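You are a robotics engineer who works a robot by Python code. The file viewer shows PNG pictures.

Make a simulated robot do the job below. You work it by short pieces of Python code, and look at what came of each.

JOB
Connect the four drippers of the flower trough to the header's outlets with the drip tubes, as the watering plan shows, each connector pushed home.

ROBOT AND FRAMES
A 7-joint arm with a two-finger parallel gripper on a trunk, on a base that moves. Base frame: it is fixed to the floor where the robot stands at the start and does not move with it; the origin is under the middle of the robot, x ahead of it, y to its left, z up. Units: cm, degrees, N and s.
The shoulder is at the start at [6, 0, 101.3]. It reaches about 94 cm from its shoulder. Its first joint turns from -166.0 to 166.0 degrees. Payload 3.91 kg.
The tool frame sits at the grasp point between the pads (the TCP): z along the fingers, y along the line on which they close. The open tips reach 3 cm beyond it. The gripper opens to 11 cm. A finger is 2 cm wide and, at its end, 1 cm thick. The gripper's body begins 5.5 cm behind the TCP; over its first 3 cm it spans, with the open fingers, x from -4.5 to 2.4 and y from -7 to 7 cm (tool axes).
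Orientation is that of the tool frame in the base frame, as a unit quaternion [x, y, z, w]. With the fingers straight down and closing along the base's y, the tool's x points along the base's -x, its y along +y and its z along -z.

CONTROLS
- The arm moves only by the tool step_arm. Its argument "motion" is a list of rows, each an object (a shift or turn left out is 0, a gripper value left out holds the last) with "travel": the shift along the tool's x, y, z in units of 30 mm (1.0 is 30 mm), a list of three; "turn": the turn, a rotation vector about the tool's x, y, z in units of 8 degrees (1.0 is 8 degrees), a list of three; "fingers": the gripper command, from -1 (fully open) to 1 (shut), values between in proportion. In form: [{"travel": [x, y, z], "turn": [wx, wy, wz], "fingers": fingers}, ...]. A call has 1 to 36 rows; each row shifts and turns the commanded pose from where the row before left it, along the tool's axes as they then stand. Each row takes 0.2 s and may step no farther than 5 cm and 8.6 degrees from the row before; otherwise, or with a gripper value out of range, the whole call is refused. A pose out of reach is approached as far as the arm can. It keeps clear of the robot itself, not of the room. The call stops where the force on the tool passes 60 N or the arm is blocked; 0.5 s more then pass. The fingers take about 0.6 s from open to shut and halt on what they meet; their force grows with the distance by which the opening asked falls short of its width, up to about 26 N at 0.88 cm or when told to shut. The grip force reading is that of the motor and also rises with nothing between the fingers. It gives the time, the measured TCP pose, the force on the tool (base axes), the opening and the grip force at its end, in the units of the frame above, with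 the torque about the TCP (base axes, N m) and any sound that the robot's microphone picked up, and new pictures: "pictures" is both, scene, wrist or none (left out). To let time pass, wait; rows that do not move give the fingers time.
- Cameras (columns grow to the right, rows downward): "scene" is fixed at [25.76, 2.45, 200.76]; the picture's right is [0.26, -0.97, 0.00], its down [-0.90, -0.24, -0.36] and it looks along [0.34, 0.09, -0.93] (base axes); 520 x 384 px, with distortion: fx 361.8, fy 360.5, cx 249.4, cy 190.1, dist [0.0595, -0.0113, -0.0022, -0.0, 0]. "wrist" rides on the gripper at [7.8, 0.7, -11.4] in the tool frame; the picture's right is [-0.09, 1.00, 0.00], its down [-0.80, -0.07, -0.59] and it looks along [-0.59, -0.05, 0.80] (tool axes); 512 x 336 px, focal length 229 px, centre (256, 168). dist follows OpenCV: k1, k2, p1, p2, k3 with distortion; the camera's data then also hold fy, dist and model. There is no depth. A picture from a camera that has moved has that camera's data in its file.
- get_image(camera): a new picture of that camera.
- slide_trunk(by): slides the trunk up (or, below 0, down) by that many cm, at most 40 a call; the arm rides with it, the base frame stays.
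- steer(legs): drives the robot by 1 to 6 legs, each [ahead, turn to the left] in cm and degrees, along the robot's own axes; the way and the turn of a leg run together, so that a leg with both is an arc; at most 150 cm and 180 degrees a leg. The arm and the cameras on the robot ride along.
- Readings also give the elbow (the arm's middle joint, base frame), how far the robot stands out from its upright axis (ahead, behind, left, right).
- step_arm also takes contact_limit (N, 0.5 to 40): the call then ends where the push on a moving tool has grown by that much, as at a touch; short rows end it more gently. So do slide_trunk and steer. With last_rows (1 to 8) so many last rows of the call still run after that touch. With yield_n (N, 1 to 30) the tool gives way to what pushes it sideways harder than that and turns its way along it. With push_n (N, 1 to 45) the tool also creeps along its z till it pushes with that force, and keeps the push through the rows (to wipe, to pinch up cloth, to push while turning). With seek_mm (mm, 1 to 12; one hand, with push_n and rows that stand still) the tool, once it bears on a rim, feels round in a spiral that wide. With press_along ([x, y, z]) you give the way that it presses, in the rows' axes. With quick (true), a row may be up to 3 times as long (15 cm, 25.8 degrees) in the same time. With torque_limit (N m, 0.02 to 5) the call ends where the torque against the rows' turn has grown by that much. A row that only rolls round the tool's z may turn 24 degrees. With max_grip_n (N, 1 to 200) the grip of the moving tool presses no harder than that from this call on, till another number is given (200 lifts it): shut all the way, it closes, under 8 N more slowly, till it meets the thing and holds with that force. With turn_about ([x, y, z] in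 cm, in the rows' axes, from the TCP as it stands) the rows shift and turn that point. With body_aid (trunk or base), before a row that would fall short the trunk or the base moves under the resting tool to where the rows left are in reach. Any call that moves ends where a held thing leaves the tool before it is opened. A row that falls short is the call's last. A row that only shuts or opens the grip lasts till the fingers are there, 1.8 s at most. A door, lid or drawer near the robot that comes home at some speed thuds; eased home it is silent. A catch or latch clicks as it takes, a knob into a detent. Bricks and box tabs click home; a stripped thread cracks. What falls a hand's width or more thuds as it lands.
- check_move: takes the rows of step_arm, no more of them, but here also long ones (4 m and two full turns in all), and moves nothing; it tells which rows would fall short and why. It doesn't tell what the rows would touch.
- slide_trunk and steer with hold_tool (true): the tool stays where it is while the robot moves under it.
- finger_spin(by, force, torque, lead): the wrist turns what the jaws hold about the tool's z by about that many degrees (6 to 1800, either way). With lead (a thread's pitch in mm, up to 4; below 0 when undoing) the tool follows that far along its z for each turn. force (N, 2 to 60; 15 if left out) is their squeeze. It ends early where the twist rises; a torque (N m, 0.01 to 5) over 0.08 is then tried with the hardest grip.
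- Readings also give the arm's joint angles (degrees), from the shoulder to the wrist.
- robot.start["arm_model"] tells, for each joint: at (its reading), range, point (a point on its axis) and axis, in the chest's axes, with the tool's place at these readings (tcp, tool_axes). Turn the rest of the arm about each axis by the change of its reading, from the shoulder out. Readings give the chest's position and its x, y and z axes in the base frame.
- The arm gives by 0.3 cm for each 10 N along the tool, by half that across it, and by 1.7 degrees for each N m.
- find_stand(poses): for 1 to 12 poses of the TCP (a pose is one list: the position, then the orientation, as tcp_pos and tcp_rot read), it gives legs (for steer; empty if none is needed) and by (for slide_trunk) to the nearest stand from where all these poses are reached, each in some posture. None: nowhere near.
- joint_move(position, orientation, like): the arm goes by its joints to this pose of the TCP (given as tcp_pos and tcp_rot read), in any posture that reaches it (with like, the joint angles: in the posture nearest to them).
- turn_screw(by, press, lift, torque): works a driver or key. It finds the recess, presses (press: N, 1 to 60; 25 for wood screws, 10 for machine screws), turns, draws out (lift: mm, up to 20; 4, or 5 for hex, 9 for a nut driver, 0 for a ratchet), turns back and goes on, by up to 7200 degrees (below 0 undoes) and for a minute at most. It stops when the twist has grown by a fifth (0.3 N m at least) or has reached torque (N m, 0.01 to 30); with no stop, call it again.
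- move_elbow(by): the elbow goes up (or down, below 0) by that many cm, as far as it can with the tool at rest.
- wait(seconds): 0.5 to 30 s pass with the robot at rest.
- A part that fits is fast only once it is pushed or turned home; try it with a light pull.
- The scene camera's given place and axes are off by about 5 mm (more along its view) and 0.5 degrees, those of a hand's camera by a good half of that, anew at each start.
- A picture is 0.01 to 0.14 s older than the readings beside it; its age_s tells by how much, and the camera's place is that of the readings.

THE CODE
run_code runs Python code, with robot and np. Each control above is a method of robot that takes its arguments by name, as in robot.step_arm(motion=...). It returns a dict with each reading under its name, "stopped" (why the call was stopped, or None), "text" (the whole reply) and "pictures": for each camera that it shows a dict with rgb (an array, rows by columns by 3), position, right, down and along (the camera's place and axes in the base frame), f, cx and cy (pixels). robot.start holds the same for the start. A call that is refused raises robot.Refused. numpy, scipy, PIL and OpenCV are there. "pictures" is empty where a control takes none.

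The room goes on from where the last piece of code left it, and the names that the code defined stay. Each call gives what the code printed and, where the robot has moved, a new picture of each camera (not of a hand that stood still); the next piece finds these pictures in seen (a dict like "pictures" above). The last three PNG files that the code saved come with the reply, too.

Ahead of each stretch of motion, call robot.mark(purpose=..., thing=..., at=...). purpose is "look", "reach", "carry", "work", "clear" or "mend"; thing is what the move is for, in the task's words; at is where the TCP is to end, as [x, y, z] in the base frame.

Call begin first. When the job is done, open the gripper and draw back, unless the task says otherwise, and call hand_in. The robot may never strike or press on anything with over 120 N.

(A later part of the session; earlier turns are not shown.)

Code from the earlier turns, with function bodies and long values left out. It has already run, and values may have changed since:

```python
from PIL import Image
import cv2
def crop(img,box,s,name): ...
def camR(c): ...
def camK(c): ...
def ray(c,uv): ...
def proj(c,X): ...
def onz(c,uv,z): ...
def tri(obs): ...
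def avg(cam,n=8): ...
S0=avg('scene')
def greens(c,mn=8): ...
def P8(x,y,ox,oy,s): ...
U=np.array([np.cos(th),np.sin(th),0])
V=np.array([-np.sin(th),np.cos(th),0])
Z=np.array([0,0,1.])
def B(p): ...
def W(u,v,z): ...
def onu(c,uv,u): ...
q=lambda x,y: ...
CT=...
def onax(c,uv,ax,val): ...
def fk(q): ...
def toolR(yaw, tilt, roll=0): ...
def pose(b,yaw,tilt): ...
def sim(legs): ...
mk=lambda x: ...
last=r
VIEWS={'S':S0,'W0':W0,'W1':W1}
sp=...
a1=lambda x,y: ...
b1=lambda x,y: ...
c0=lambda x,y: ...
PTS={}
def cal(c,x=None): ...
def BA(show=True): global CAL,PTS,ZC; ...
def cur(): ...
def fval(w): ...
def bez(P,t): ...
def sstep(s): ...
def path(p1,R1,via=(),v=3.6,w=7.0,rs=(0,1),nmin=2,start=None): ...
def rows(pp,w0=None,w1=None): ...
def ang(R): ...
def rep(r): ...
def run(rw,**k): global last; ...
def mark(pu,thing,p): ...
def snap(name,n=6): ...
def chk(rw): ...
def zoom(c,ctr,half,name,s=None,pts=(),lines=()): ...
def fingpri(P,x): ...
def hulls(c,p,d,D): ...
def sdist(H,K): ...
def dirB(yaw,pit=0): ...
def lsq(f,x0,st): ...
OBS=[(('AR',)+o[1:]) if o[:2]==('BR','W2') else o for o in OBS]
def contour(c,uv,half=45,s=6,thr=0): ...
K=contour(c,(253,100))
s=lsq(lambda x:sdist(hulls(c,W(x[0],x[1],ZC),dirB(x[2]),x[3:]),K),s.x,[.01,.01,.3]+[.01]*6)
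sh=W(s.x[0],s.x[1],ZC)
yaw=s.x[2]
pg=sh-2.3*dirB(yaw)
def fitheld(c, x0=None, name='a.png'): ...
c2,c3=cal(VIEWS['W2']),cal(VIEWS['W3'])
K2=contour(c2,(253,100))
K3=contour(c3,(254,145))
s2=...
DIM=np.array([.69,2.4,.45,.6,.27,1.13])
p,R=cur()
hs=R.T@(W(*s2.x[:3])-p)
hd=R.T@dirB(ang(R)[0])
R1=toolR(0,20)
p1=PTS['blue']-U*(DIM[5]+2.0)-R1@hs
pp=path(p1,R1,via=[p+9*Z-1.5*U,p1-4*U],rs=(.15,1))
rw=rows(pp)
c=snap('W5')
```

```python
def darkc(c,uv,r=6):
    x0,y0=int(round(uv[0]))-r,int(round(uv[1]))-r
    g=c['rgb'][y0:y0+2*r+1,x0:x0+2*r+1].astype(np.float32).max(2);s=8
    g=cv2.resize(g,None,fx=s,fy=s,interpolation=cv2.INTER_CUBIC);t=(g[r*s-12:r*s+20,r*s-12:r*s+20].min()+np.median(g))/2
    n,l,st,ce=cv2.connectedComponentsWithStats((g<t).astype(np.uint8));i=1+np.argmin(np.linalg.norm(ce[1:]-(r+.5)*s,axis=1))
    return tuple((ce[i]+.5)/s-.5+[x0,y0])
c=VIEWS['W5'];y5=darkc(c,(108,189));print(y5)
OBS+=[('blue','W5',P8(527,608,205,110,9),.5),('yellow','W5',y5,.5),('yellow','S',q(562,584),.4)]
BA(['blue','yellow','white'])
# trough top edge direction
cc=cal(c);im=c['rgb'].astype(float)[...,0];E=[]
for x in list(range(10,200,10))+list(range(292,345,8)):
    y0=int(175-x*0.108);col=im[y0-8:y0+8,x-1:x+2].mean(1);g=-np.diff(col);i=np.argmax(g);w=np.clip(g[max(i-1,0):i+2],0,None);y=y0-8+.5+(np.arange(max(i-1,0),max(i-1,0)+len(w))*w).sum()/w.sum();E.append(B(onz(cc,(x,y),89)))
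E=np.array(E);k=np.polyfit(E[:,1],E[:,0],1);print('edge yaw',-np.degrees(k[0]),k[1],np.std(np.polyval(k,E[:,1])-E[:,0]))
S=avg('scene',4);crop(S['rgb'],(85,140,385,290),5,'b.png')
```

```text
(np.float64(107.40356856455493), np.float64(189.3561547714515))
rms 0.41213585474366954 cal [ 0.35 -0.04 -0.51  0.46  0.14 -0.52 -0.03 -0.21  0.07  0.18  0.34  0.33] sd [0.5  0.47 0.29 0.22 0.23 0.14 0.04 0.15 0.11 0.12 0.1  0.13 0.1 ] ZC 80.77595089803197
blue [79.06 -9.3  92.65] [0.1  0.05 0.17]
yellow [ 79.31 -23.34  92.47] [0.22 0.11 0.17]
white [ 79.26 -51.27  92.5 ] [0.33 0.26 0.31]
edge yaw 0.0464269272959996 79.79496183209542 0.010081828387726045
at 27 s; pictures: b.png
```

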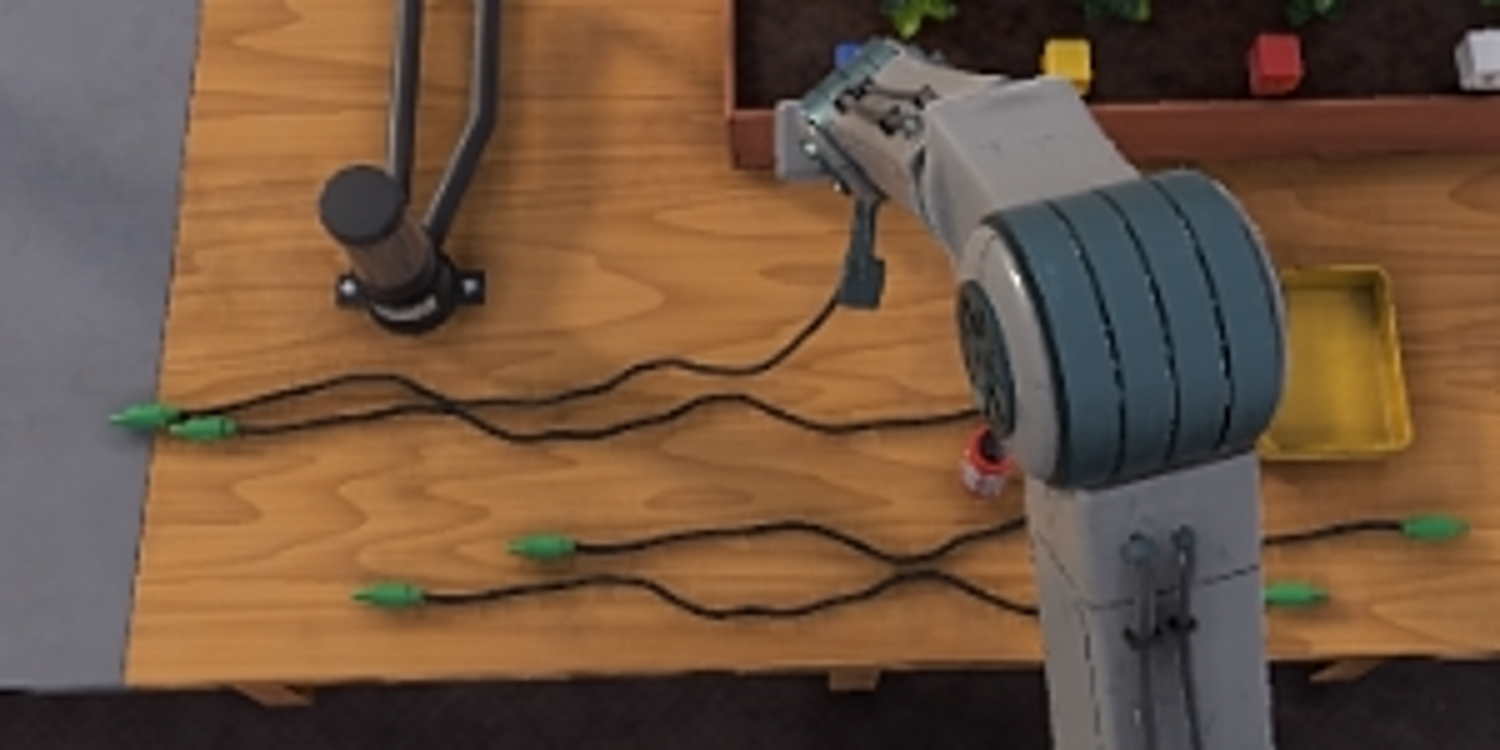

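```python
SOCK={'blue':W(79.12,-9.3,92.6)}
R1=toolR(0,20);ph=SOCK['blue']-R1@hs
mark('work','push the connector home in the blue dripper',ph)
pa=ph-U*(DIM[5]+.35)
run(rows(path(pa,R1,v=.6)))
c=snap('W6',3);im1=zoom(c,(257,160),30,None,pts=proj(cal(c),SOCK['blue']));Image.fromarray(im1).save('a.png')
p,R=cur();print('tip err',B(p+R@(hs+hd*DIM[5])-SOCK['blue']))
```

```text
tcpB [74.95 -9.42 95.06] ang [ 0.32 20.04  0.04] F_B [-0.49  0.46 -1.6 ] | t: 28.7 | wrist_torque: [0.01, -0.01, -0.02] | gripper_width: 1.25 | gripper_force: 26.1 | joint angles: [-8.5, 40.0, 5.6, 106.0, -29.5, 16.6, 40.1] | joints allow a turn about the tool's z of: [210.0, -240.0] | chest z 114.27
tip err [-0.42 -0.1  -0.02]
at 29 s; pictures: scene, wrist, a.png
```

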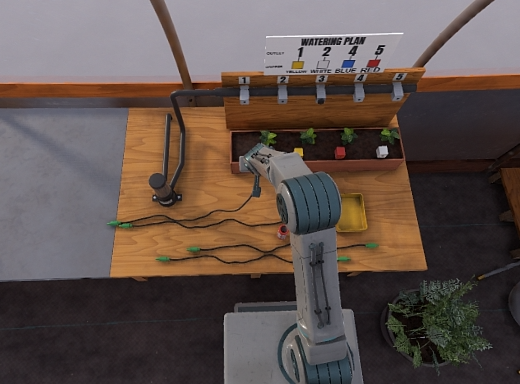

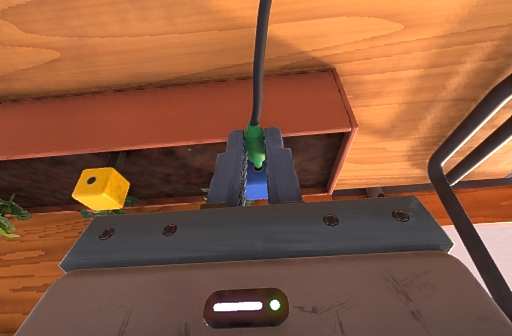

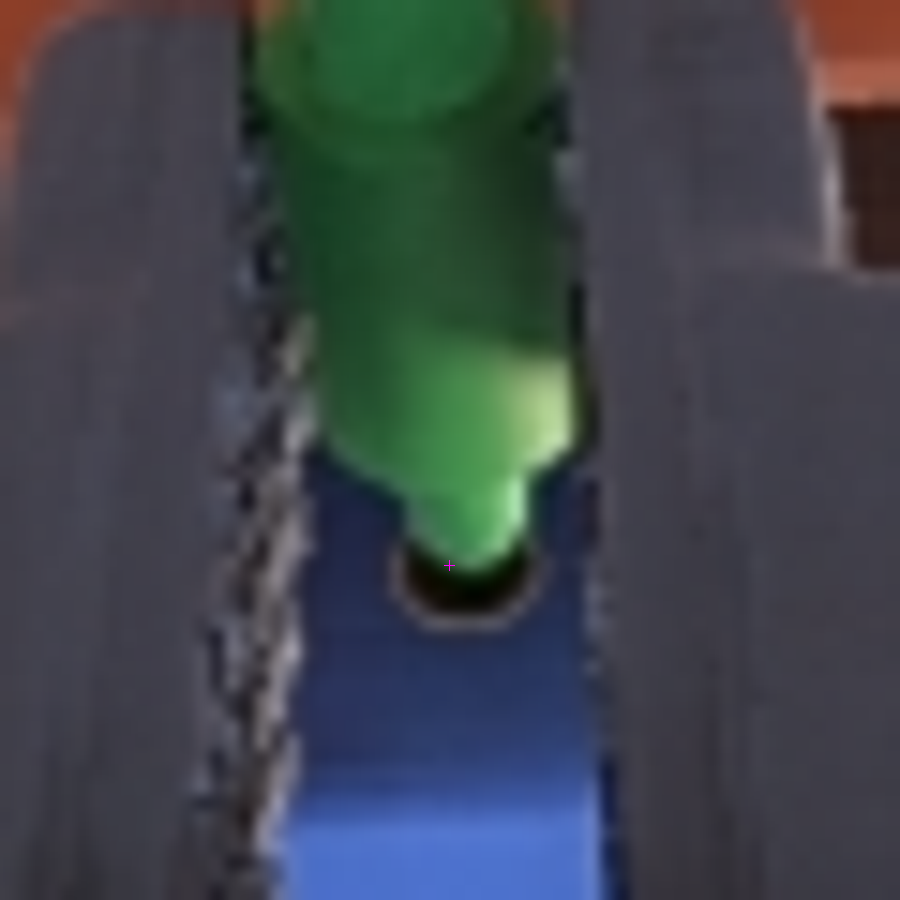

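```python
def along(d,dist,step):
    n=max(1,int(np.ceil(abs(dist)/step)));return [{'travel':[float(a) for a in d*dist/n/3]} for i in range(n)]
def gap(k):
    p,R=cur();return B(p+R@hs-SOCK[k])
run(along(hd,1.9,.12),contact_limit=12);print('shoulder-face',gap('blue'))
c=snap('W7',3);zoom(c,(257,155),35,'a.png',pts=proj(cal(c),SOCK['blue']),lines=hulls(cal(CT),hs,hd,DIM))
```

```text
tcpB [76.29 -9.28 95.02] ang [ 0.17 19.54 -0.09] F_B [-3.17  0.22  0.1 ] | t: 35.5 | wrist_torque: [0.02, 0.09, 0.0] | gripper_width: 1.25 | gripper_force: 25.9 | joint angles: [-7.0, 41.5, 7.2, 102.8, -28.7, 19.0, 38.3] | joints allow a turn about the tool's z of: [210.0, -240.0] | stopped in row 16: the force on the tool changed by as much as was asked; the commanded pose now lies on the row's line, as far along as the tool got | chest z 114.27
shoulder-face [-0.22  0.03 -0.09]
a.png origin 222 120 scale 12
at 35 s; pictures: scene, wrist, a.png
```

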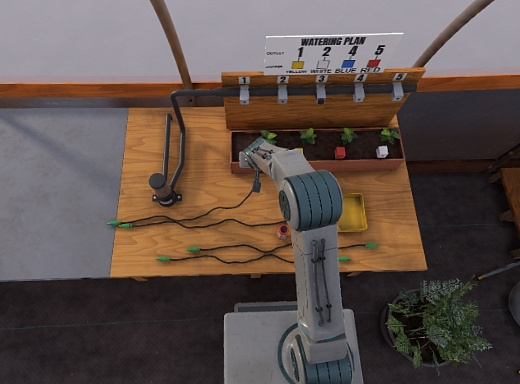

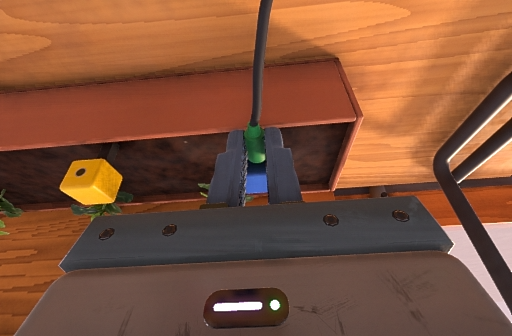

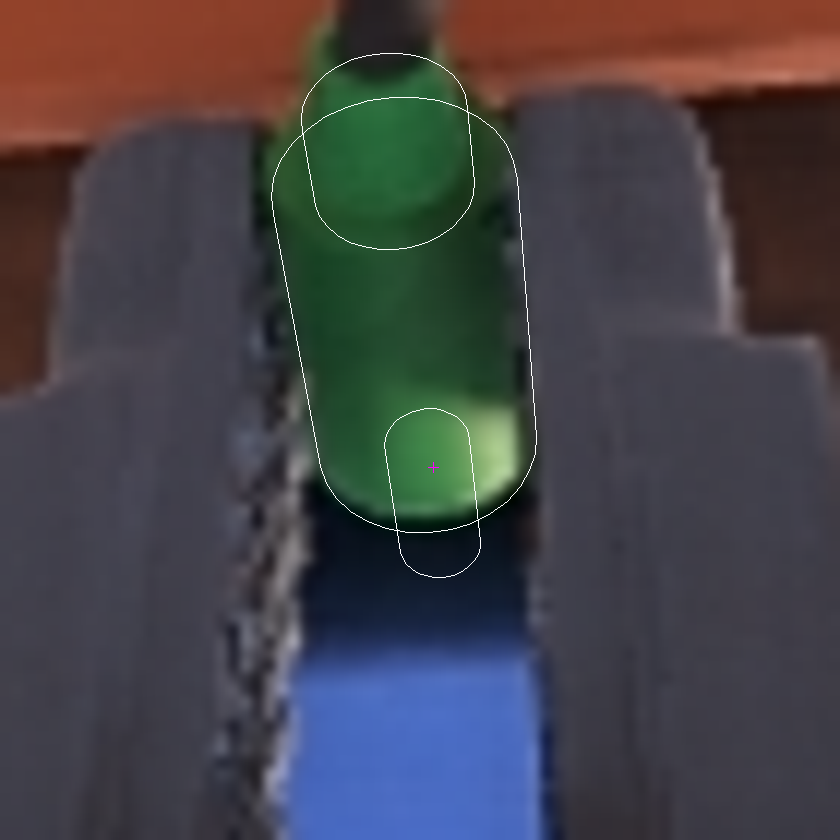

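```python
run(along(hd,.45,.12)+[{},{}],contact_limit=26);print('shoulder-face',gap('blue'))
c=snap('W8',3);zoom(c,(257,155),35,'a.png',lines=hulls(cal(CT),hs,hd,DIM))
for n,uv in (('W6',(92,181)),('W7',(80,173)),('W8',(78,172))): print(n,darkc(VIEWS[n],uv,8))
```

```text
tcpB [76.52 -9.33 95.11] ang [ 0.15 19.3  -0.17] F_B [-9.11  0.95 -0.7 ] | t: 36.8 | mean force: [-9.18, -2.99, -0.48] | wrist_torque: [-0.06, 0.26, 0.0] | gripper_width: 1.25 | gripper_force: 25.9 | joint angles: [-6.7, 41.8, 7.6, 102.0, -28.5, 19.6, 37.9] | joints allow a turn about the tool's z of: [210.0, -240.0] | chest z 114.41
shoulder-face [-0.01 -0.03 -0.01]
a.png origin 222 120 scale 12
W6 (np.float64(91.04338645071404), np.float64(180.0552725531174))
W7 (np.float64(80.15725485514167), np.float64(171.7861946832219))
W8 (np.float64(78.44920028364324), np.float64(170.14759297195084))
at 37 s; pictures: scene, wrist, a.png
```

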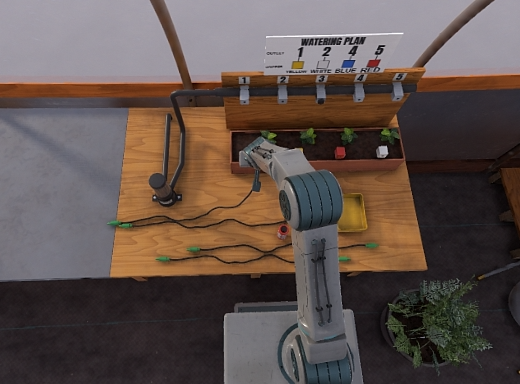

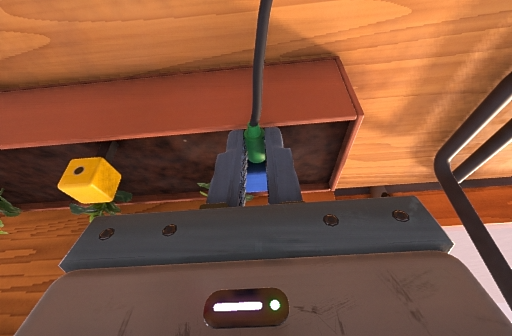

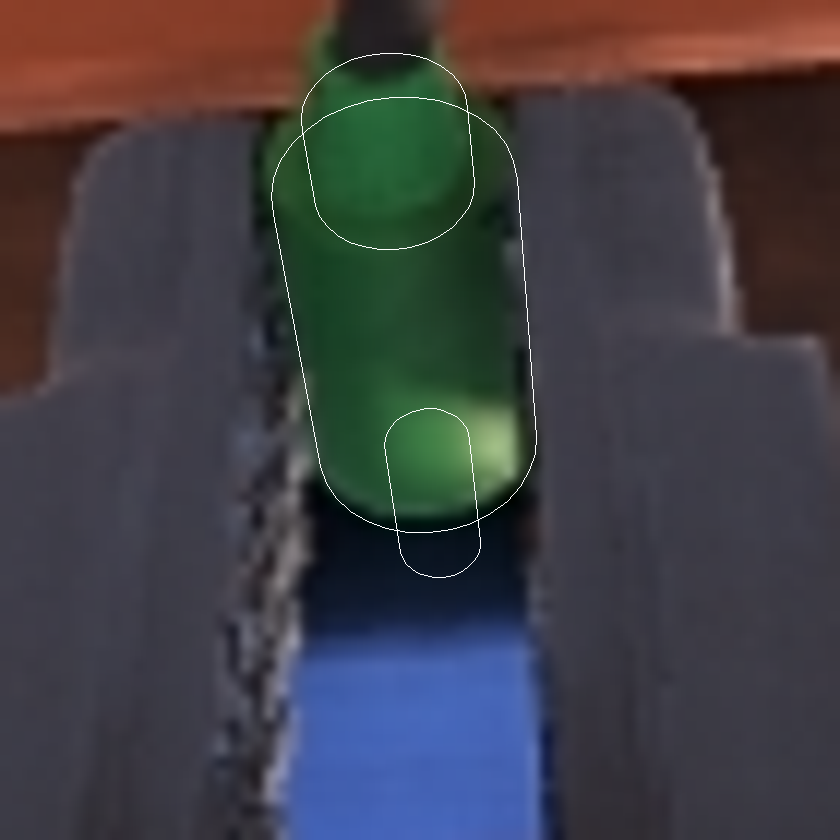

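```python
run(along(hd,.5,.13)+[{},{}],contact_limit=20);print('shoulder-face',gap('blue'))
c=snap('W9',3);zoom(c,(257,155),35,'a.png',lines=hulls(cal(CT),hs,hd,DIM))
print(darkc(c,(77,169),8))
```

```text
tcpB [76.69 -9.4  95.14] ang [ 0.18 19.09  0.09] F_B [-14.66  -1.57   0.9 ] | t: 38.3 | mean force: [-14.56, -4.79, 1.15] | wrist_torque: [-0.14, 0.34, 0.02] | gripper_width: 1.25 | gripper_force: 26.0 | joint angles: [-6.0, 42.2, 8.3, 101.3, -28.1, 20.2, 37.2] | joints allow a turn about the tool's z of: [210.0, -240.0] | heard: snap | chest z 114.36
shoulder-face [ 0.15 -0.08  0.01]
a.png origin 222 120 scale 12
(np.float64(76.2714940920398), np.float64(169.17160292288557))
at 38 s; pictures: scene, wrist, a.png
```

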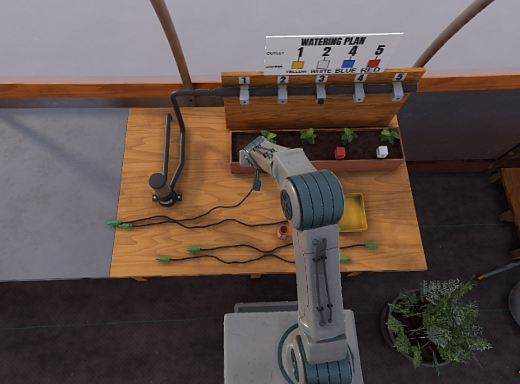

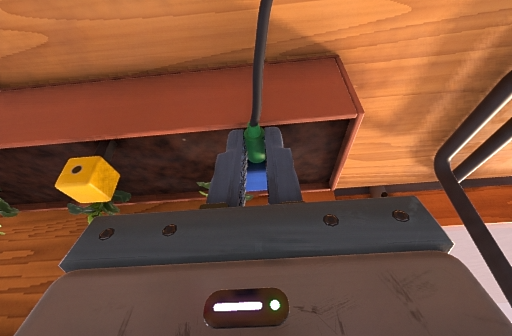

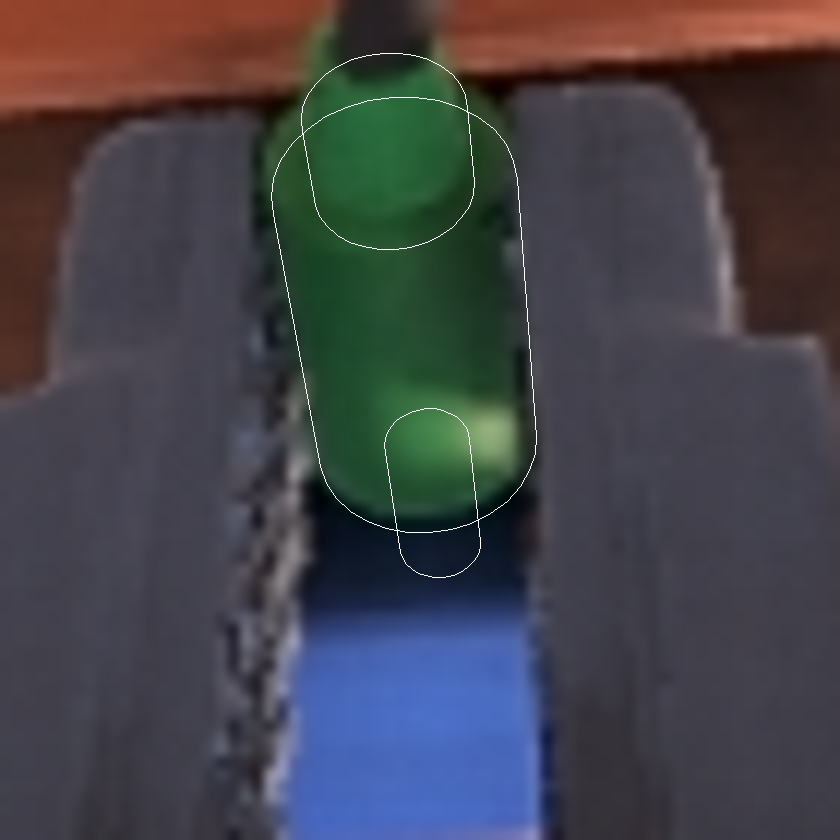

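```python
run(along(hd,-.2,.1)+[{},{}]);print('shoulder-face',gap('blue'))
```

```text
tcpB [76.68 -9.39 95.13] ang [ 0.08 19.34  0.07] F_B [-11.43  -0.87   1.8 ] | t: 39.2 | mean force: [-11.05, -4.07, 1.2] | wrist_torque: [-0.09, 0.29, 0.05] | gripper_width: 1.25 | gripper_force: 25.9 | joint angles: [-6.2, 42.1, 8.0, 101.6, -28.2, 19.8, 37.4] | joints allow a turn about the tool's z of: [210.0, -240.0] | chest z 114.36
shoulder-face [ 0.15 -0.09  0.01]
at 39 s; pictures: scene, wrist
```

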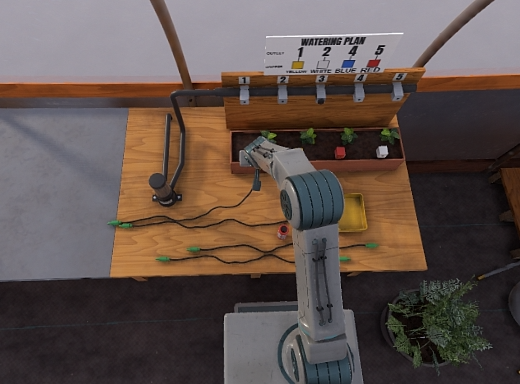

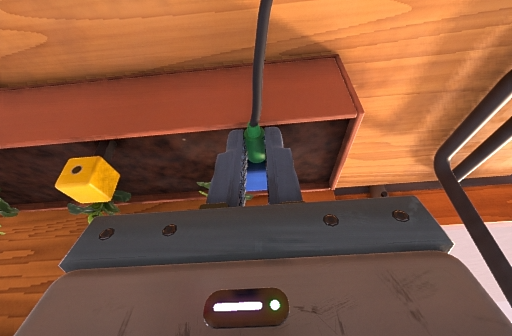

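```python
run(along(hd,-.8,.2)+[{},{}]);print('shoulder-face',gap('blue'))
```

```text
tcpB [76.66 -9.38 94.87] ang [ 0.13 20.3   0.27] F_B [ 5.55  1.47 -2.1 ] | t: 40.6 | mean force: [5.3, 1.48, -2.64] | wrist_torque: [0.06, -0.09, 0.05] | gripper_width: 1.25 | gripper_force: 26.3 | joint angles: [-7.2, 41.4, 6.8, 103.0, -28.7, 17.7, 38.4] | joints allow a turn about the tool's z of: [210.0, -240.0] | chest z 114.33
shoulder-face [ 0.18 -0.06 -0.2 ]
at 41 s; pictures: scene, wrist
```

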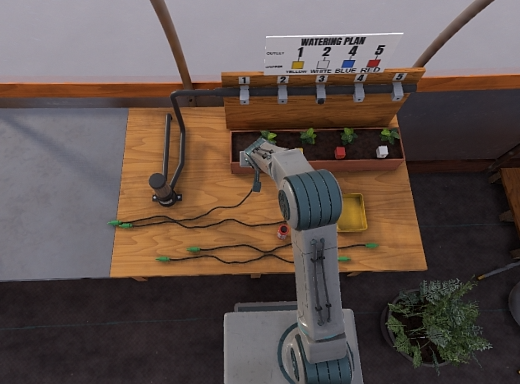

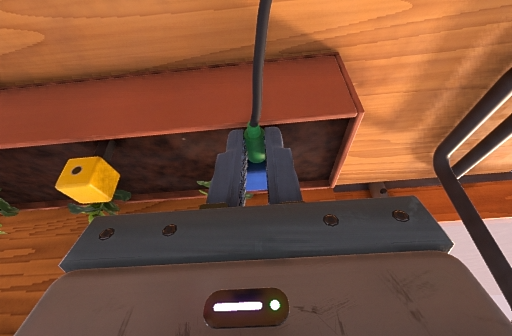

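```python
for n,uv in (('W6',(91.04,180.06)),('W7',(80.16,171.79))): OBS.append(('yellow',n,uv,1.0))
ZC=80.76
def grasp_pose(sh,yaw,tilt):
    t=np.radians(tilt);p=sh-(.95*np.cos(t)+2.9*np.sin(t)+.6)*dirB(yaw);p[2]=80.05+2.9*np.cos(t)+.95*abs(np.sin(t))+.1;return p,toolR(yaw,tilt)
def fitlying(c,uv,b0,yaw0,name='a.png',z=None,half=45):
    c=cal(c);K=contour(c,uv,half);z=80.76 if z is None else z
    s=lsq(lambda x:sdist(hulls(c,W(x[0],x[1],z),dirB(x[2]),DIM),K),[b0[0],b0[1],yaw0],[.01,.01,.3]);print('lying',s.x,np.std(s.fun))
    if name: zoom(c,uv,35,name,lines=hulls(c,W(s.x[0],s.x[1],z),dirB(s.x[2]),DIM))
    return W(s.x[0],s.x[1],z),s.x[2]
sh,yaw=fitlying(VIEWS['W2'],(166,155),(60.4,-25.5),-90,None)
pg,R1=grasp_pose(sh,yaw,0)
p,R=cur()
mark('clear','connector in the blue dripper',p+3*Z)
run([{'fingers':fval(3.2)}])
p1=pg+6*Z
mark('reach','connector of the second drip tube',pg)
pp=path(p1,R1,via=[p+9*Z-2*U,p1+9*Z],rs=(.12,.92));rw=rows(pp);print(len(rw))
run(rw)
c=snap('W10');uv=proj(cal(c),sh-1.2*dirB(yaw))[0]
sh,yaw=fitlying(c,uv,B(sh),yaw)
```

```text
lying [ 60.34 -25.62 -91.1 ] 0.3198641818510666
tcpB [76.68 -9.35 94.86] ang [ 0.13 20.41  0.26] F_B [-0.4  -1.34  0.4 ] | t: 42.0 | mean force: [-0.08, -0.21, 0.08] | wrist_torque: [-0.02, 0.0, -0.03] | gripper_width: 3.24 | gripper_force: 0.1 | joint angles: [-7.1, 41.6, 6.8, 102.7, -28.7, 17.8, 38.3] | joints allow a turn about the tool's z of: [210.0, -240.0] | chest z 114.3
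19
tcpB [ 59.98 -24.13  89.39] ang [-91.09  -0.04  -0.32] F_B [-0.29  0.09 -0.6 ] | t: 46.3 | wrist_torque: [0.0, -0.01, -0.02] | gripper_width: 3.24 | gripper_force: 0.0 | joint angles: [1.3, 38.1, -4.4, 123.8, 8.4, 18.8, 79.4] | joints allow a turn about the tool's z of: [150.0, -320.0] | chest z 114.3
lying [ 60.51 -25.34 -90.07] 0.5397626900753846
a.png origin 223 77 scale 12
at 46 s; pictures: scene, wrist, a.png
```

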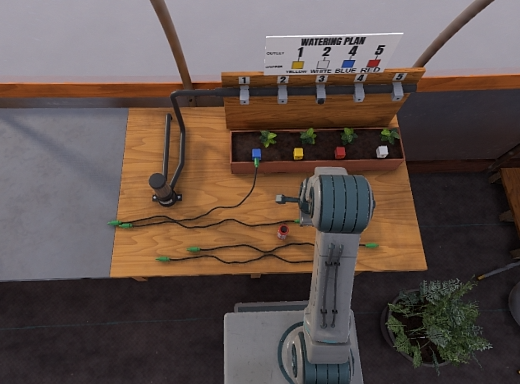

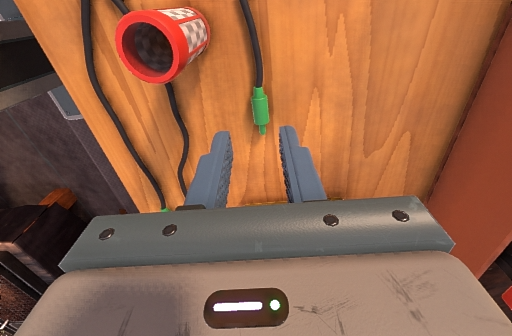

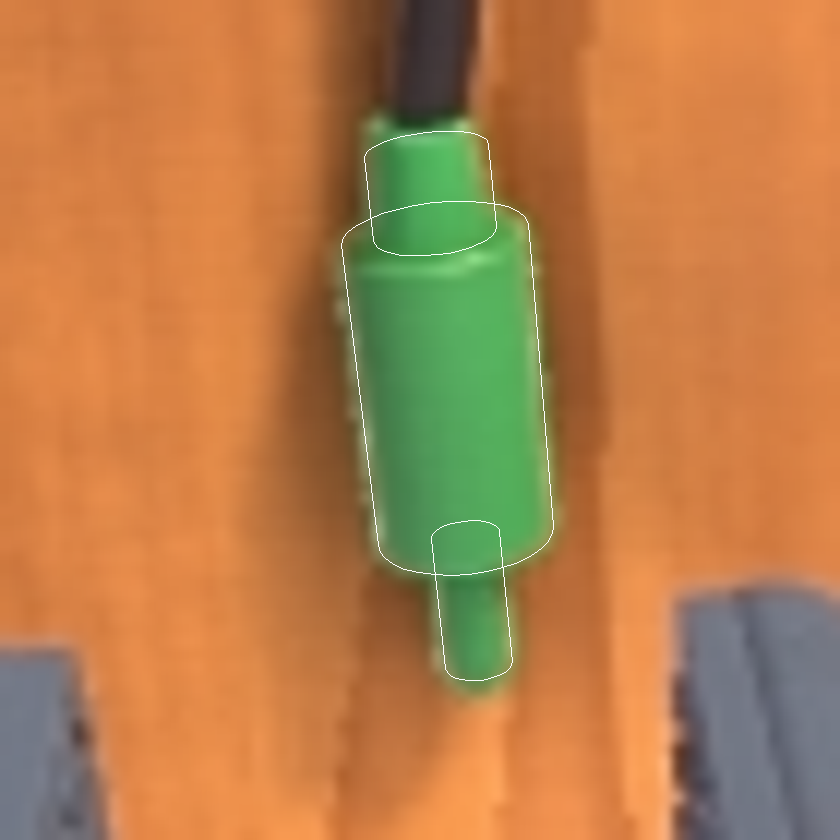

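```python
cc=cal(VIEWS['W10']);K=contour(cc,uv)
s=lsq(lambda x:sdist(hulls(cc,W(x[0],x[1],80.76),dirB(x[2]),x[3:]),K),[*B(sh)[:2],yaw,*DIM],[.01,.01,.3]+[.01]*6);print(s.x,np.std(s.fun))
DIM=np.array([.7,2.42,.45,.68,.28,1.2])
OBS.append(('btop','W10',(148.5,46.5),1.5));BA(['btop','yellow','blue'])
print([B(onz(cc,p,PTS['btop'][2])) for p in [(115,40),(182,52),(152,83),(145,10)]])
sh,yaw=fitlying(VIEWS['W10'],uv,B(sh),yaw,None)
pg,R1=grasp_pose(sh,yaw,0);print(B(pg))
assert pg@V+2.4<PTS['btop']@V-1.9
def grab(sh,yaw,tilt,name,R1=None):
    global hs,hd
    pg,R_=grasp_pose(sh,yaw,tilt);R1=R_ if R1 is None else R1
    run(rows(path(pg,R1,via=[pg+3*Z],v=1.8)))
    e=B(cur()[0]-pg);print('err',e)
    p,R=cur();run(rows([(p,R),(pg,R)],w1=1.9)+[{'fingers':1.0}])
    p,R=cur();hs=R.T@(sh-p);hs[1]=0;hd=R.T@dirB(ang(R)[0]);print('hs',hs,hd)
    c=snap(name,3);zoom(c,(257,148),35,'a.png',lines=hulls(cal(CT),hs,hd,DIM))
grab(sh,yaw,0,'W11')
```

```text
[ 60.51 -25.36 -89.93   0.7    2.37   0.41   0.8    0.29   1.17] 0.23305712901239706
rms 0.4960023479885829 cal [ 0.34 -0.07 -0.43  0.46  0.13 -0.52 -0.03 -0.15  0.1   0.2   0.36  0.33] sd [0.49 0.47 0.29 0.22 0.23 0.14 0.04 0.14 0.11 0.11 0.09 0.13 0.11] ZC 80.80138972890187
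btop [ 55.69 -17.44  88.61] [0.11 0.11 0.24]
yellow [ 79.29 -23.28  92.55] [0.21 0.11 0.17]
blue [79.01 -9.29 92.72] [0.1  0.04 0.16]
[array([ 54.32, -16.92,  88.61]), array([ 57.26, -17.75,  88.61]), array([ 55.29, -18.99,  88.61]), array([ 56.16, -15.96,  88.61])]
lying [ 60.51 -25.39 -90.09] 0.3401529243306877
[ 60.52 -23.84  83.05]
tcpB [ 60.41 -23.71  83.05] ang [-90.2    0.07  -0.09] F_B [1.   0.54 0.  ] | t: 48.0 | wrist_torque: [0.0, 0.01, 0.01] | gripper_width: 3.24 | gripper_force: 0.0 | joint angles: [2.2, 47.8, -2.6, 121.0, 9.4, 11.5, 77.9] | joints allow a turn about the tool's z of: [150.0, -320.0] | chest z 114.3
err [-0.1   0.13  0.  ]
tcpB [ 60.54 -23.88  83.05] ang [-90.04   0.07  -0.09] F_B [-0.37 -0.2  -0.2 ] | t: 48.6 | wrist_torque: [-0.01, -0.01, 0.0] | gripper_width: 1.26 | gripper_force: 26.1 | joint angles: [2.4, 47.9, -2.6, 120.8, 9.3, 11.6, 77.8] | joints allow a turn about the tool's z of: [150.0, -320.0] | chest z 114.3
hs [-1.5   0.    2.29] [-1. -0.  0.]
a.png origin 222 113 scale 12
at 49 s; pictures: scene, wrist, a.png
```

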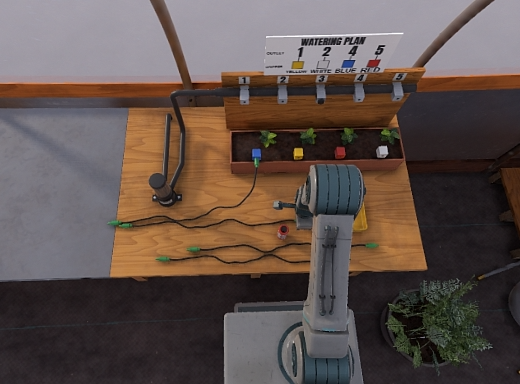

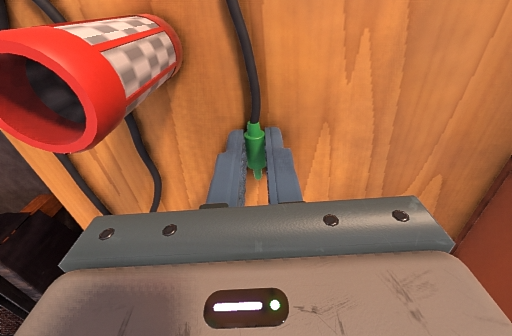

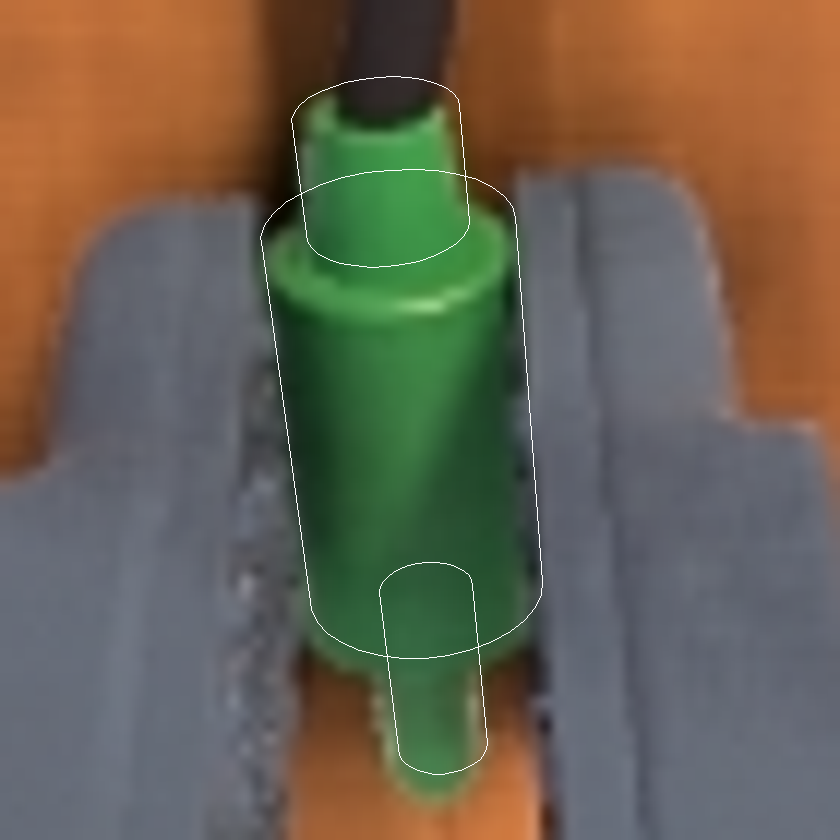

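```python
hs=np.array([-1.65,0,2.29])
SOCK['yellow']=W(79.25,-23.28,92.55)
p,R=cur();R1=toolR(0,0);p1=SOCK['yellow']-U*(DIM[5]+.8)-R1@hs
mark('carry','drip tube connector to the yellow dripper',p1)
rw=rows(path(p1,R1,via=[p+6*Z+3*U,p1-6*U],rs=(.25,.97)));print(len(rw));run(rw)
c=snap('W12',3);zoom(c,(257,165),35,'a.png',pts=proj(cal(c),SOCK['yellow']),lines=hulls(cal(CT),hs,hd,DIM));print(gap('yellow'))
```

```text
21
tcpB [ 75.63 -23.31  94.81] ang [-0.18 -0.02 -0.11] F_B [-0.37 -1.25 -0.1 ] | t: 53.3 | wrist_torque: [0.01, 0.01, 0.0] | gripper_width: 1.26 | gripper_force: 26.1 | joint angles: [16.4, 46.9, 19.5, 91.8, -20.5, 44.7, 13.3] | joints allow a turn about the tool's z of: [210.0, -210.0] | chest z 114.29
a.png origin 222 130 scale 12
[-1.97 -0.04 -0.03]
at 53 s; pictures: scene, wrist, a.png
```

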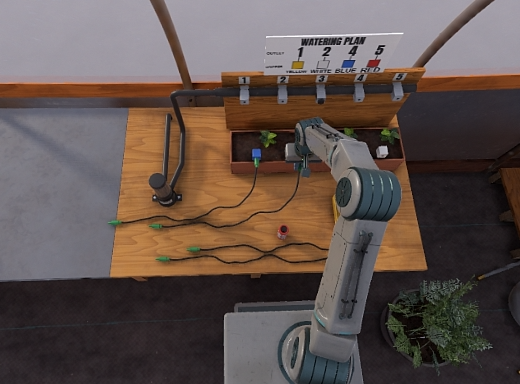

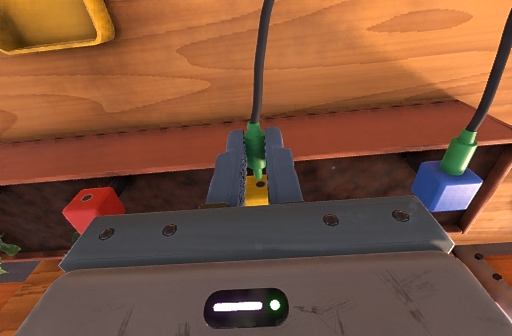

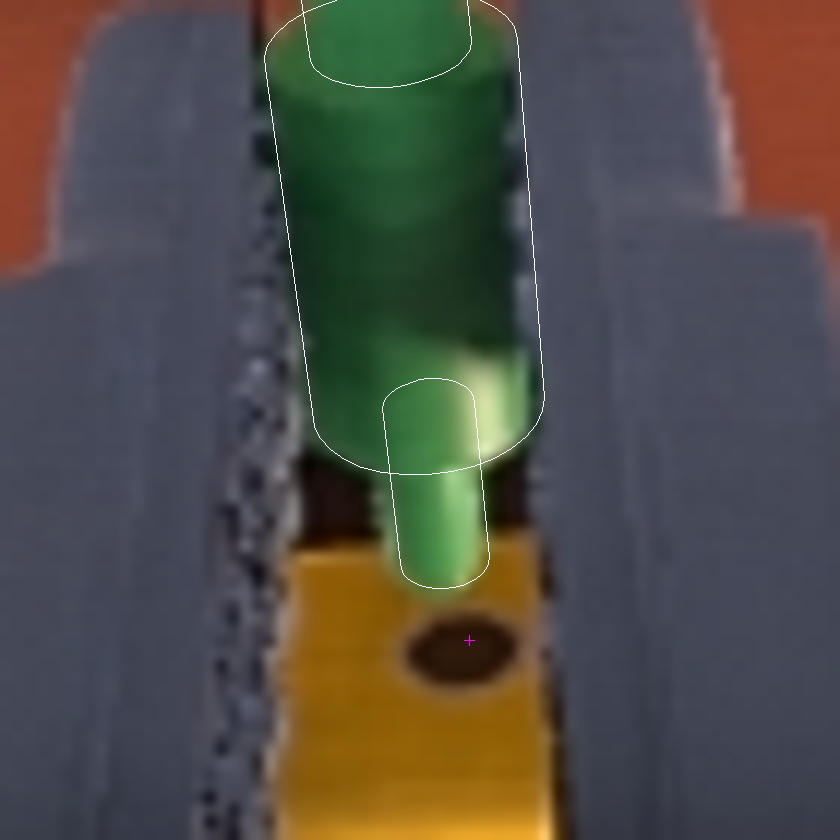

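```python
def Fu(): 
    f=last.get('mean force',last['wrist_force']);return float(np.array(f)@U)
def insert(k,thing,dv=0,dz=0):
    p,R=cur();g=-gap(k)[0]
    mark('work','push the connector home in '+thing,p+g*U)
    d1=g-DIM[5]-.2;rw=[]
    if d1>0.05:
        v=hd*d1+R.T@W(0,dv,dz);rw=along(v/np.linalg.norm(v),np.linalg.norm(v),.4)
    run(rw+along(hd,.75+min(d1,0),.25),contact_limit=6);print(' gap',gap(k))
    if last['stopped'] or gap(k)[0]<-.9: print('NOT ENTERED');return False
    g=-gap(k)[0]
    run(along(hd,g+.95,.3)+[{},{}],contact_limit=28);print(' gap',gap(k),Fu())
    if 'snap' not in last['text']: print('NO SNAP');return False
    return pull(k)
def pull(k):
    g0=gap(k)[0]
    run(along(hd,(Fu()-4.5)/20,.35)+[{},{}]);print(' gap',gap(k),Fu())
    return Fu()>1.5 and gap(k)[0]>g0-.15
c=VIEWS['W12'];OBS+=[('yellow','W12',P8(461,651,222,130,12),.6),('red','W12',darkc(c,(87,197),8),.8),('red','S',q(813,579),.4)]
print(insert('yellow','the yellow dripper',dv=.03))
```

```text
tcpB [ 76.85 -23.36  94.83] ang [-0.29 -0.24 -0.08] F_B [-5.48  0.17 -2.  ] | t: 54.8 | wrist_torque: [-0.03, 0.1, -0.01] | gripper_width: 1.26 | gripper_force: 26.1 | joint angles: [15.9, 48.5, 19.4, 88.6, -20.3, 46.6, 12.9] | joints allow a turn about the tool's z of: [210.0, -210.0] | chest z 114.29
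 gap [-0.76 -0.09 -0.02]
tcpB [ 77.69 -23.17  94.84] ang [-0.18 -1.18 -0.18] F_B [-23.83   0.23   3.9 ] | t: 56.5 | mean force: [-22.06, -6.35, 3.47] | wrist_torque: [-0.1, 0.38, 0.03] | gripper_width: 1.26 | gripper_force: 26.1 | joint angles: [15.3, 50.5, 19.4, 84.7, -20.0, 49.7, 12.0] | joints allow a turn about the tool's z of: [210.0, -210.0] | heard: snap | chest z 114.36
 gap [ 0.04  0.1  -0.03] -22.95464237914547
tcpB [ 77.59 -23.29  94.74] ang [-0.29  0.32 -0.16] F_B [ 6.33 -0.12 -3.1 ] | t: 57.8 | mean force: [6.01, 1.38, -3.2] | wrist_torque: [0.0, -0.09, -0.01] | gripper_width: 1.26 | gripper_force: 25.9 | joint angles: [15.6, 49.0, 19.2, 87.4, -20.2, 46.6, 12.7] | joints allow a turn about the tool's z of: [210.0, -210.0] | chest z 114.27
 gap [ 0.   -0.03 -0.09] 6.1536347311138595
True
at 58 s; pictures: scene, wrist
```

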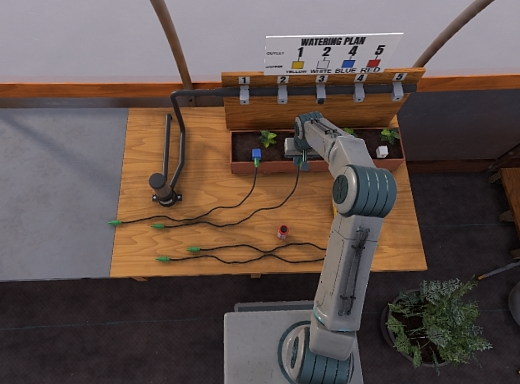

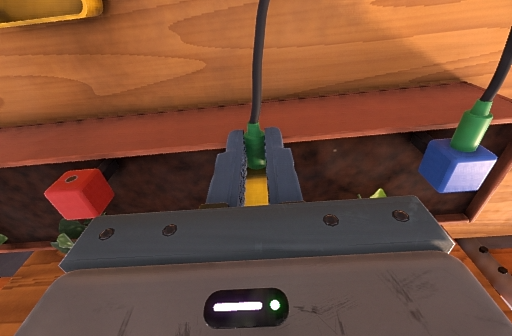

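```python
c=snap('W13',3);OBS.append(('red','W13',darkc(c,(71,179),8),1.0));BA(['red','white','yellow'])
S=avg('scene',4)
def trace(c,uv0,uv1):
    g=c['rgb'].astype(float)[...,0];x0,x1=int(uv0[0])+6,int(uv1[0])-5;y=uv0[1];out=[uv0]
    for x in range(x0,x1):
        yy=int(round(y));col=g[yy-1:yy+2,x];i=np.argmin(col);yy+=i-1;w=np.clip(g[yy-2:yy+3,x].max()-g[yy-1:yy+2,x],1,None);y=yy+(w@[-1,0,1])/w.sum();out.append((x,y))
    return np.array([B(onz(cal(c),p,80.35)) for p in out+[uv1]])
TR={k:trace(S0,sp[k+'L'],sp[k+'R']) for k in 'ABCD'}
def resamp(X,n):
    L=np.r_[0,np.cumsum(np.linalg.norm(np.diff(X,axis=0),axis=1))];return np.array([np.interp(np.linspace(0,L[-1],n),L,X[:,i]) for i in range(3)]).T
for k in TR: TR[k]=resamp(TR[k],32);print(k,np.linalg.norm(np.diff(TR[k],axis=0),axis=1).sum())
def rodstep(X,fix,Lg,mu,l,it=12):
    n=len(X);D2=np.diff(np.eye(n),2,axis=0);KB=np.kron(D2.T@D2,np.eye(3))*Lg**3/l**3;m=np.ones(n)*l;m[[0,-1]]+=12
    Xp=X.copy();X=X.copy();ks=3000.;kc=300.
    free=np.array([i not in fix for i in range(n)]).repeat(3)
    for i,p in fix.items(): X[i]=p
    def floor(X):
        h=np.full(n,80.3);h+=3.4*sstep(np.minimum.reduce([X[:,0]-55,70-X[:,0],X[:,1]+46.5,-34.5-X[:,1]])/1.5);return h
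    h=floor(Xp);N=np.minimum(kc*np.clip(h-Xp[:,2],0,None),30)
    for _ in range(it):
        H=KB.copy();g=(KB@X.ravel()).reshape(-1,3);g[:,2]+=m
        e=np.diff(X,axis=0);le=np.linalg.norm(e,axis=1);t=e/le[:,None];f=ks*(le-l)[:,None]*t;g[1:]+=f;g[:-1]-=f
        for i in range(n-1):
            T=np.outer(t[i],t[i]);M=ks*(T+max(0,1-l/le[i])*(np.eye(3)-T));a=3*i
            H[a:a+3,a:a+3]+=M;H[a+3:a+6,a+3:a+6]+=M;H[a:a+3,a+3:a+6]-=M;H[a+3:a+6,a:a+3]-=M
        pen=np.clip(h-X[:,2],0,None);g[:,2]-=kc*pen;d=X-Xp;cf=mu*N/np.maximum(np.linalg.norm(d[:,:2],axis=1),.004)
        dg=np.c_[cf,cf,kc*(pen>0)]+.1;g[:,:2]+=cf[:,None]*d[:,:2];g+=.1*d
        H[np.diag_indices(3*n)]+=dg.ravel();dx=np.zeros(3*n);dx[free]=np.linalg.solve(H[np.ix_(free,free)],-g.ravel()[free]);X+=dx.reshape(-1,3)*min(1,.5/max(1e-9,np.abs(dx).max()))
    return X
def simcarry(X,ctrl,yaw0,yaw1,rs,Lg=8,mu=.6,other=False):
    X=X.copy();l=np.linalg.norm(np.diff(X,axis=0),axis=1).mean();C=bez([X[0]]+list(ctrl),np.linspace(0,1,200));n=int(np.linalg.norm(np.diff(C,axis=0),axis=1).sum()/.6);C=resamp(C,n);H=[]
    for s,p in zip(np.r_[np.linspace(0,1,n),1,1,1],list(C)+[C[-1]]*3):
        a=np.radians(yaw0+(yaw1-yaw0)*np.clip((s-rs[0])/(rs[1]-rs[0]),0,1));fx={0:p,1:p-l*np.array([np.cos(a),np.sin(a),0])}
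        if other: fx[len(X)-1]=X[-1].copy();fx[len(X)-2]=X[-2].copy()
        X=rodstep(X,fx,Lg,mu,l);H.append(X)
    return H
def canclear(H):
    o=[]
    for X in H:
        Y=resamp(X,120);d=np.hypot(np.clip(np.hypot(Y[:,0]-55.7,Y[:,1]+17.45)-1.55,0,None),np.clip(Y[:,2]-88.6,0,None));i=d.argmin();o.append((d[i],Y[i,2]))
    o=np.array(o);return round(o[:,0].min(),1),(o[o[:,0]<.4,1].max().round(1) if (o[:,0]<.4).any() else None)
def drawsim(S,Xs,name,box=(85,60,435,290),s=4):
    im=np.array(Image.fromarray(S['rgb']).crop(box).resize(((box[2]-box[0])*s,(box[3]-box[1])*s),Image.BICUBIC))
    for X,col in Xs:
        p=(proj(cal(S),[W(*x) for x in X])-box[:2]+.5)*s;cv2.polylines(im,[p.astype(np.int32)],False,col,1,cv2.LINE_AA)
    Image.fromarray(im).save(name)
import time;t0=time.time();out=[]
for Lg,col in ((5,(255,0,0)),(7.5,(255,255,255)),(10,(0,0,255))):
    H=simcarry(TR['C'][::-1],[(63.5,-24,87),(70,-23.3,92.6),(78,-23.3,92.6)],-90,0,(.25,.9),Lg);out.append((H[-1],col))
    H=simcarry(TR['D'][::-1],[(70,-15,90),(71,-9.3,92.6),(78,-9.3,92.6)],-82,0,(.15,.85),Lg);out.append((H[-1],col))
drawsim(S,out,'a.png');print(time.time()-t0)
```

```text
rms 0.49158126757471987 cal [ 0.32 -0.06 -0.48  0.47  0.14 -0.53 -0.03 -0.15  0.11  0.21  0.34  0.32] sd [0.49 0.47 0.25 0.22 0.23 0.12 0.04 0.12 0.1  0.11 0.09 0.11 0.1 ] ZC 80.79624451183311
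red [ 79.3  -37.24  92.65] [0.24 0.17 0.24]
white [ 79.33 -51.27  92.48] [0.31 0.24 0.31]
yellow [ 79.37 -23.33  92.51] [0.09 0.05 0.13]
A 61.2965604839815
B 61.12107658076402
C 61.116075188214275
D 61.52802538374982
1.4747412204742432
at 58 s; pictures: a.png
```

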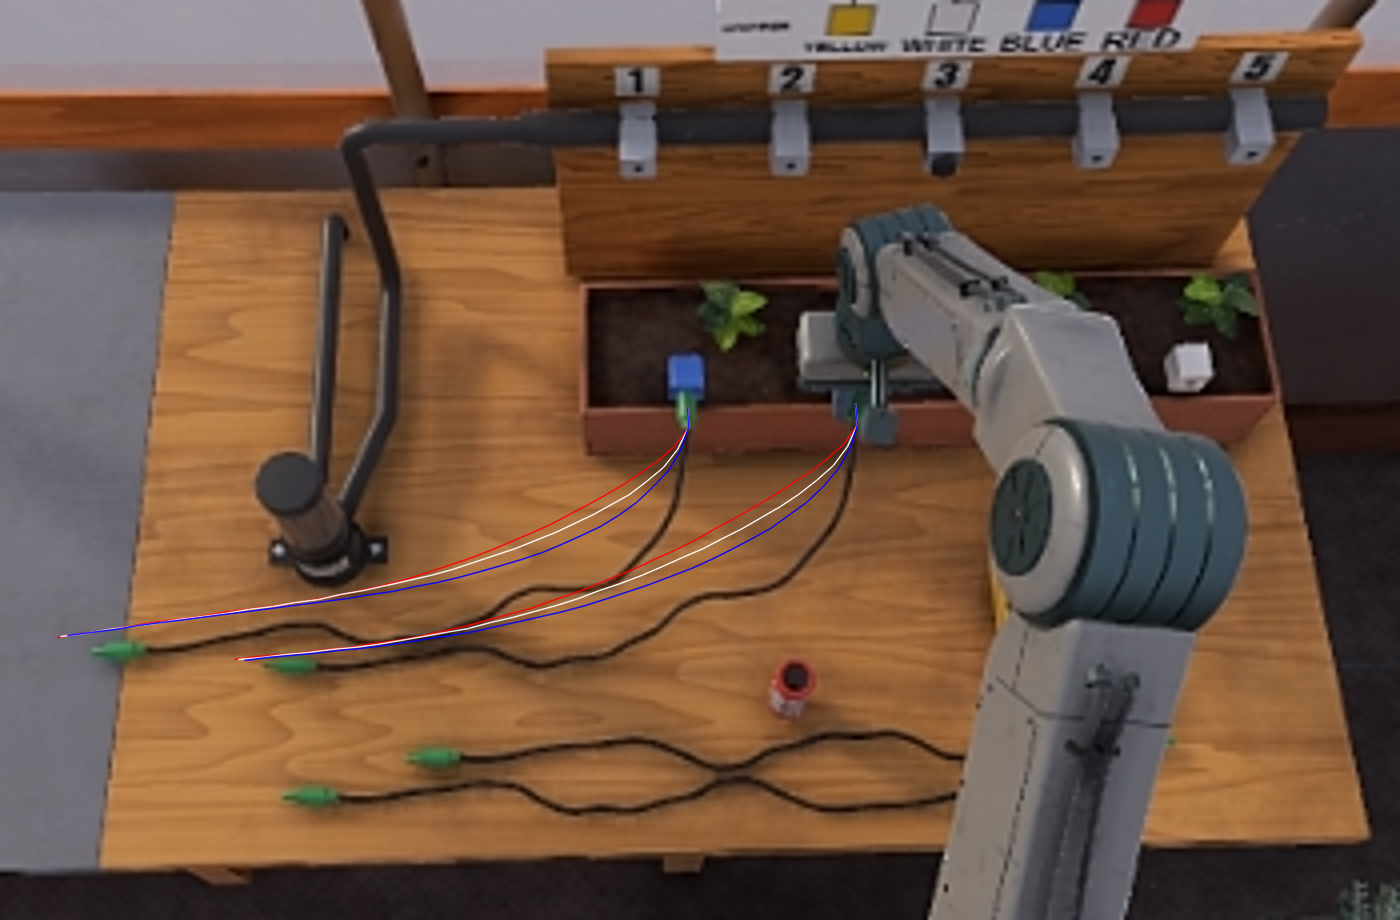

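```python
out=[]
for Lg,mu,col in ((14,.6,(255,0,0)),(18,.6,(255,255,255)),(24,.6,(0,0,255))):
    H=simcarry(TR['C'][::-1],[(63.5,-24,87),(70,-23.3,92.6),(78,-23.3,92.6)],-90,0,(.25,.9),Lg,mu);out.append((H[-1],col))
    H=simcarry(TR['D'][::-1],[(70,-15,90),(71,-9.3,92.6),(78,-9.3,92.6)],-82,0,(.15,.85),Lg,mu);out.append((H[-1],col));print(Lg,H[-1][:16:2,2])
drawsim(S,out,'a.png')
# 3D of tube D from wrist W13 and scene
cs,cw=cal(S),cal(VIEWS['W12'])
spts=[P8(x,y,85,60,4) for x,y in [(685,428),(683,460),(679,495),(668,525),(645,553),(622,578),(585,592)]]
sl=np.vstack([np.linspace(a,b,20) for a,b in zip(spts[:-1],spts[1:])])
for uvw in [(473,128),(485,103),(497,70),(505,42),(511,20)]:
    best=min((tri([(cs,tuple(s_)),(cw,uvw)]) for s_ in sl),key=lambda t:np.abs(t[1][0]).sum());print(B(best[0]),best[1])
```

```text
14 [92.6  92.21 90.7  88.75 86.76 84.93 83.35 82.09]
18 [92.6  92.33 91.19 89.58 87.8  86.05 84.46 83.09]
24 [92.6  92.42 91.62 90.41 88.96 87.43 85.93 84.54]
[75.97 -9.05 92.58] [array([0. , 0.1]), array([-0.1,  0.5])]
[74.37 -8.92 92.4 ] [array([0. , 0.1]), array([-0.1,  0.7])]
[72.55 -8.73 91.91] [array([0. , 0.1]), array([-0. ,  0.5])]
[71.16 -8.53 91.35] [array([0., 0.]), array([-0. ,  0.2])]
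[70.17 -8.26 90.79] [array([0., 0.]), array([0. , 0.4])]
at 58 s; pictures: a.png
```

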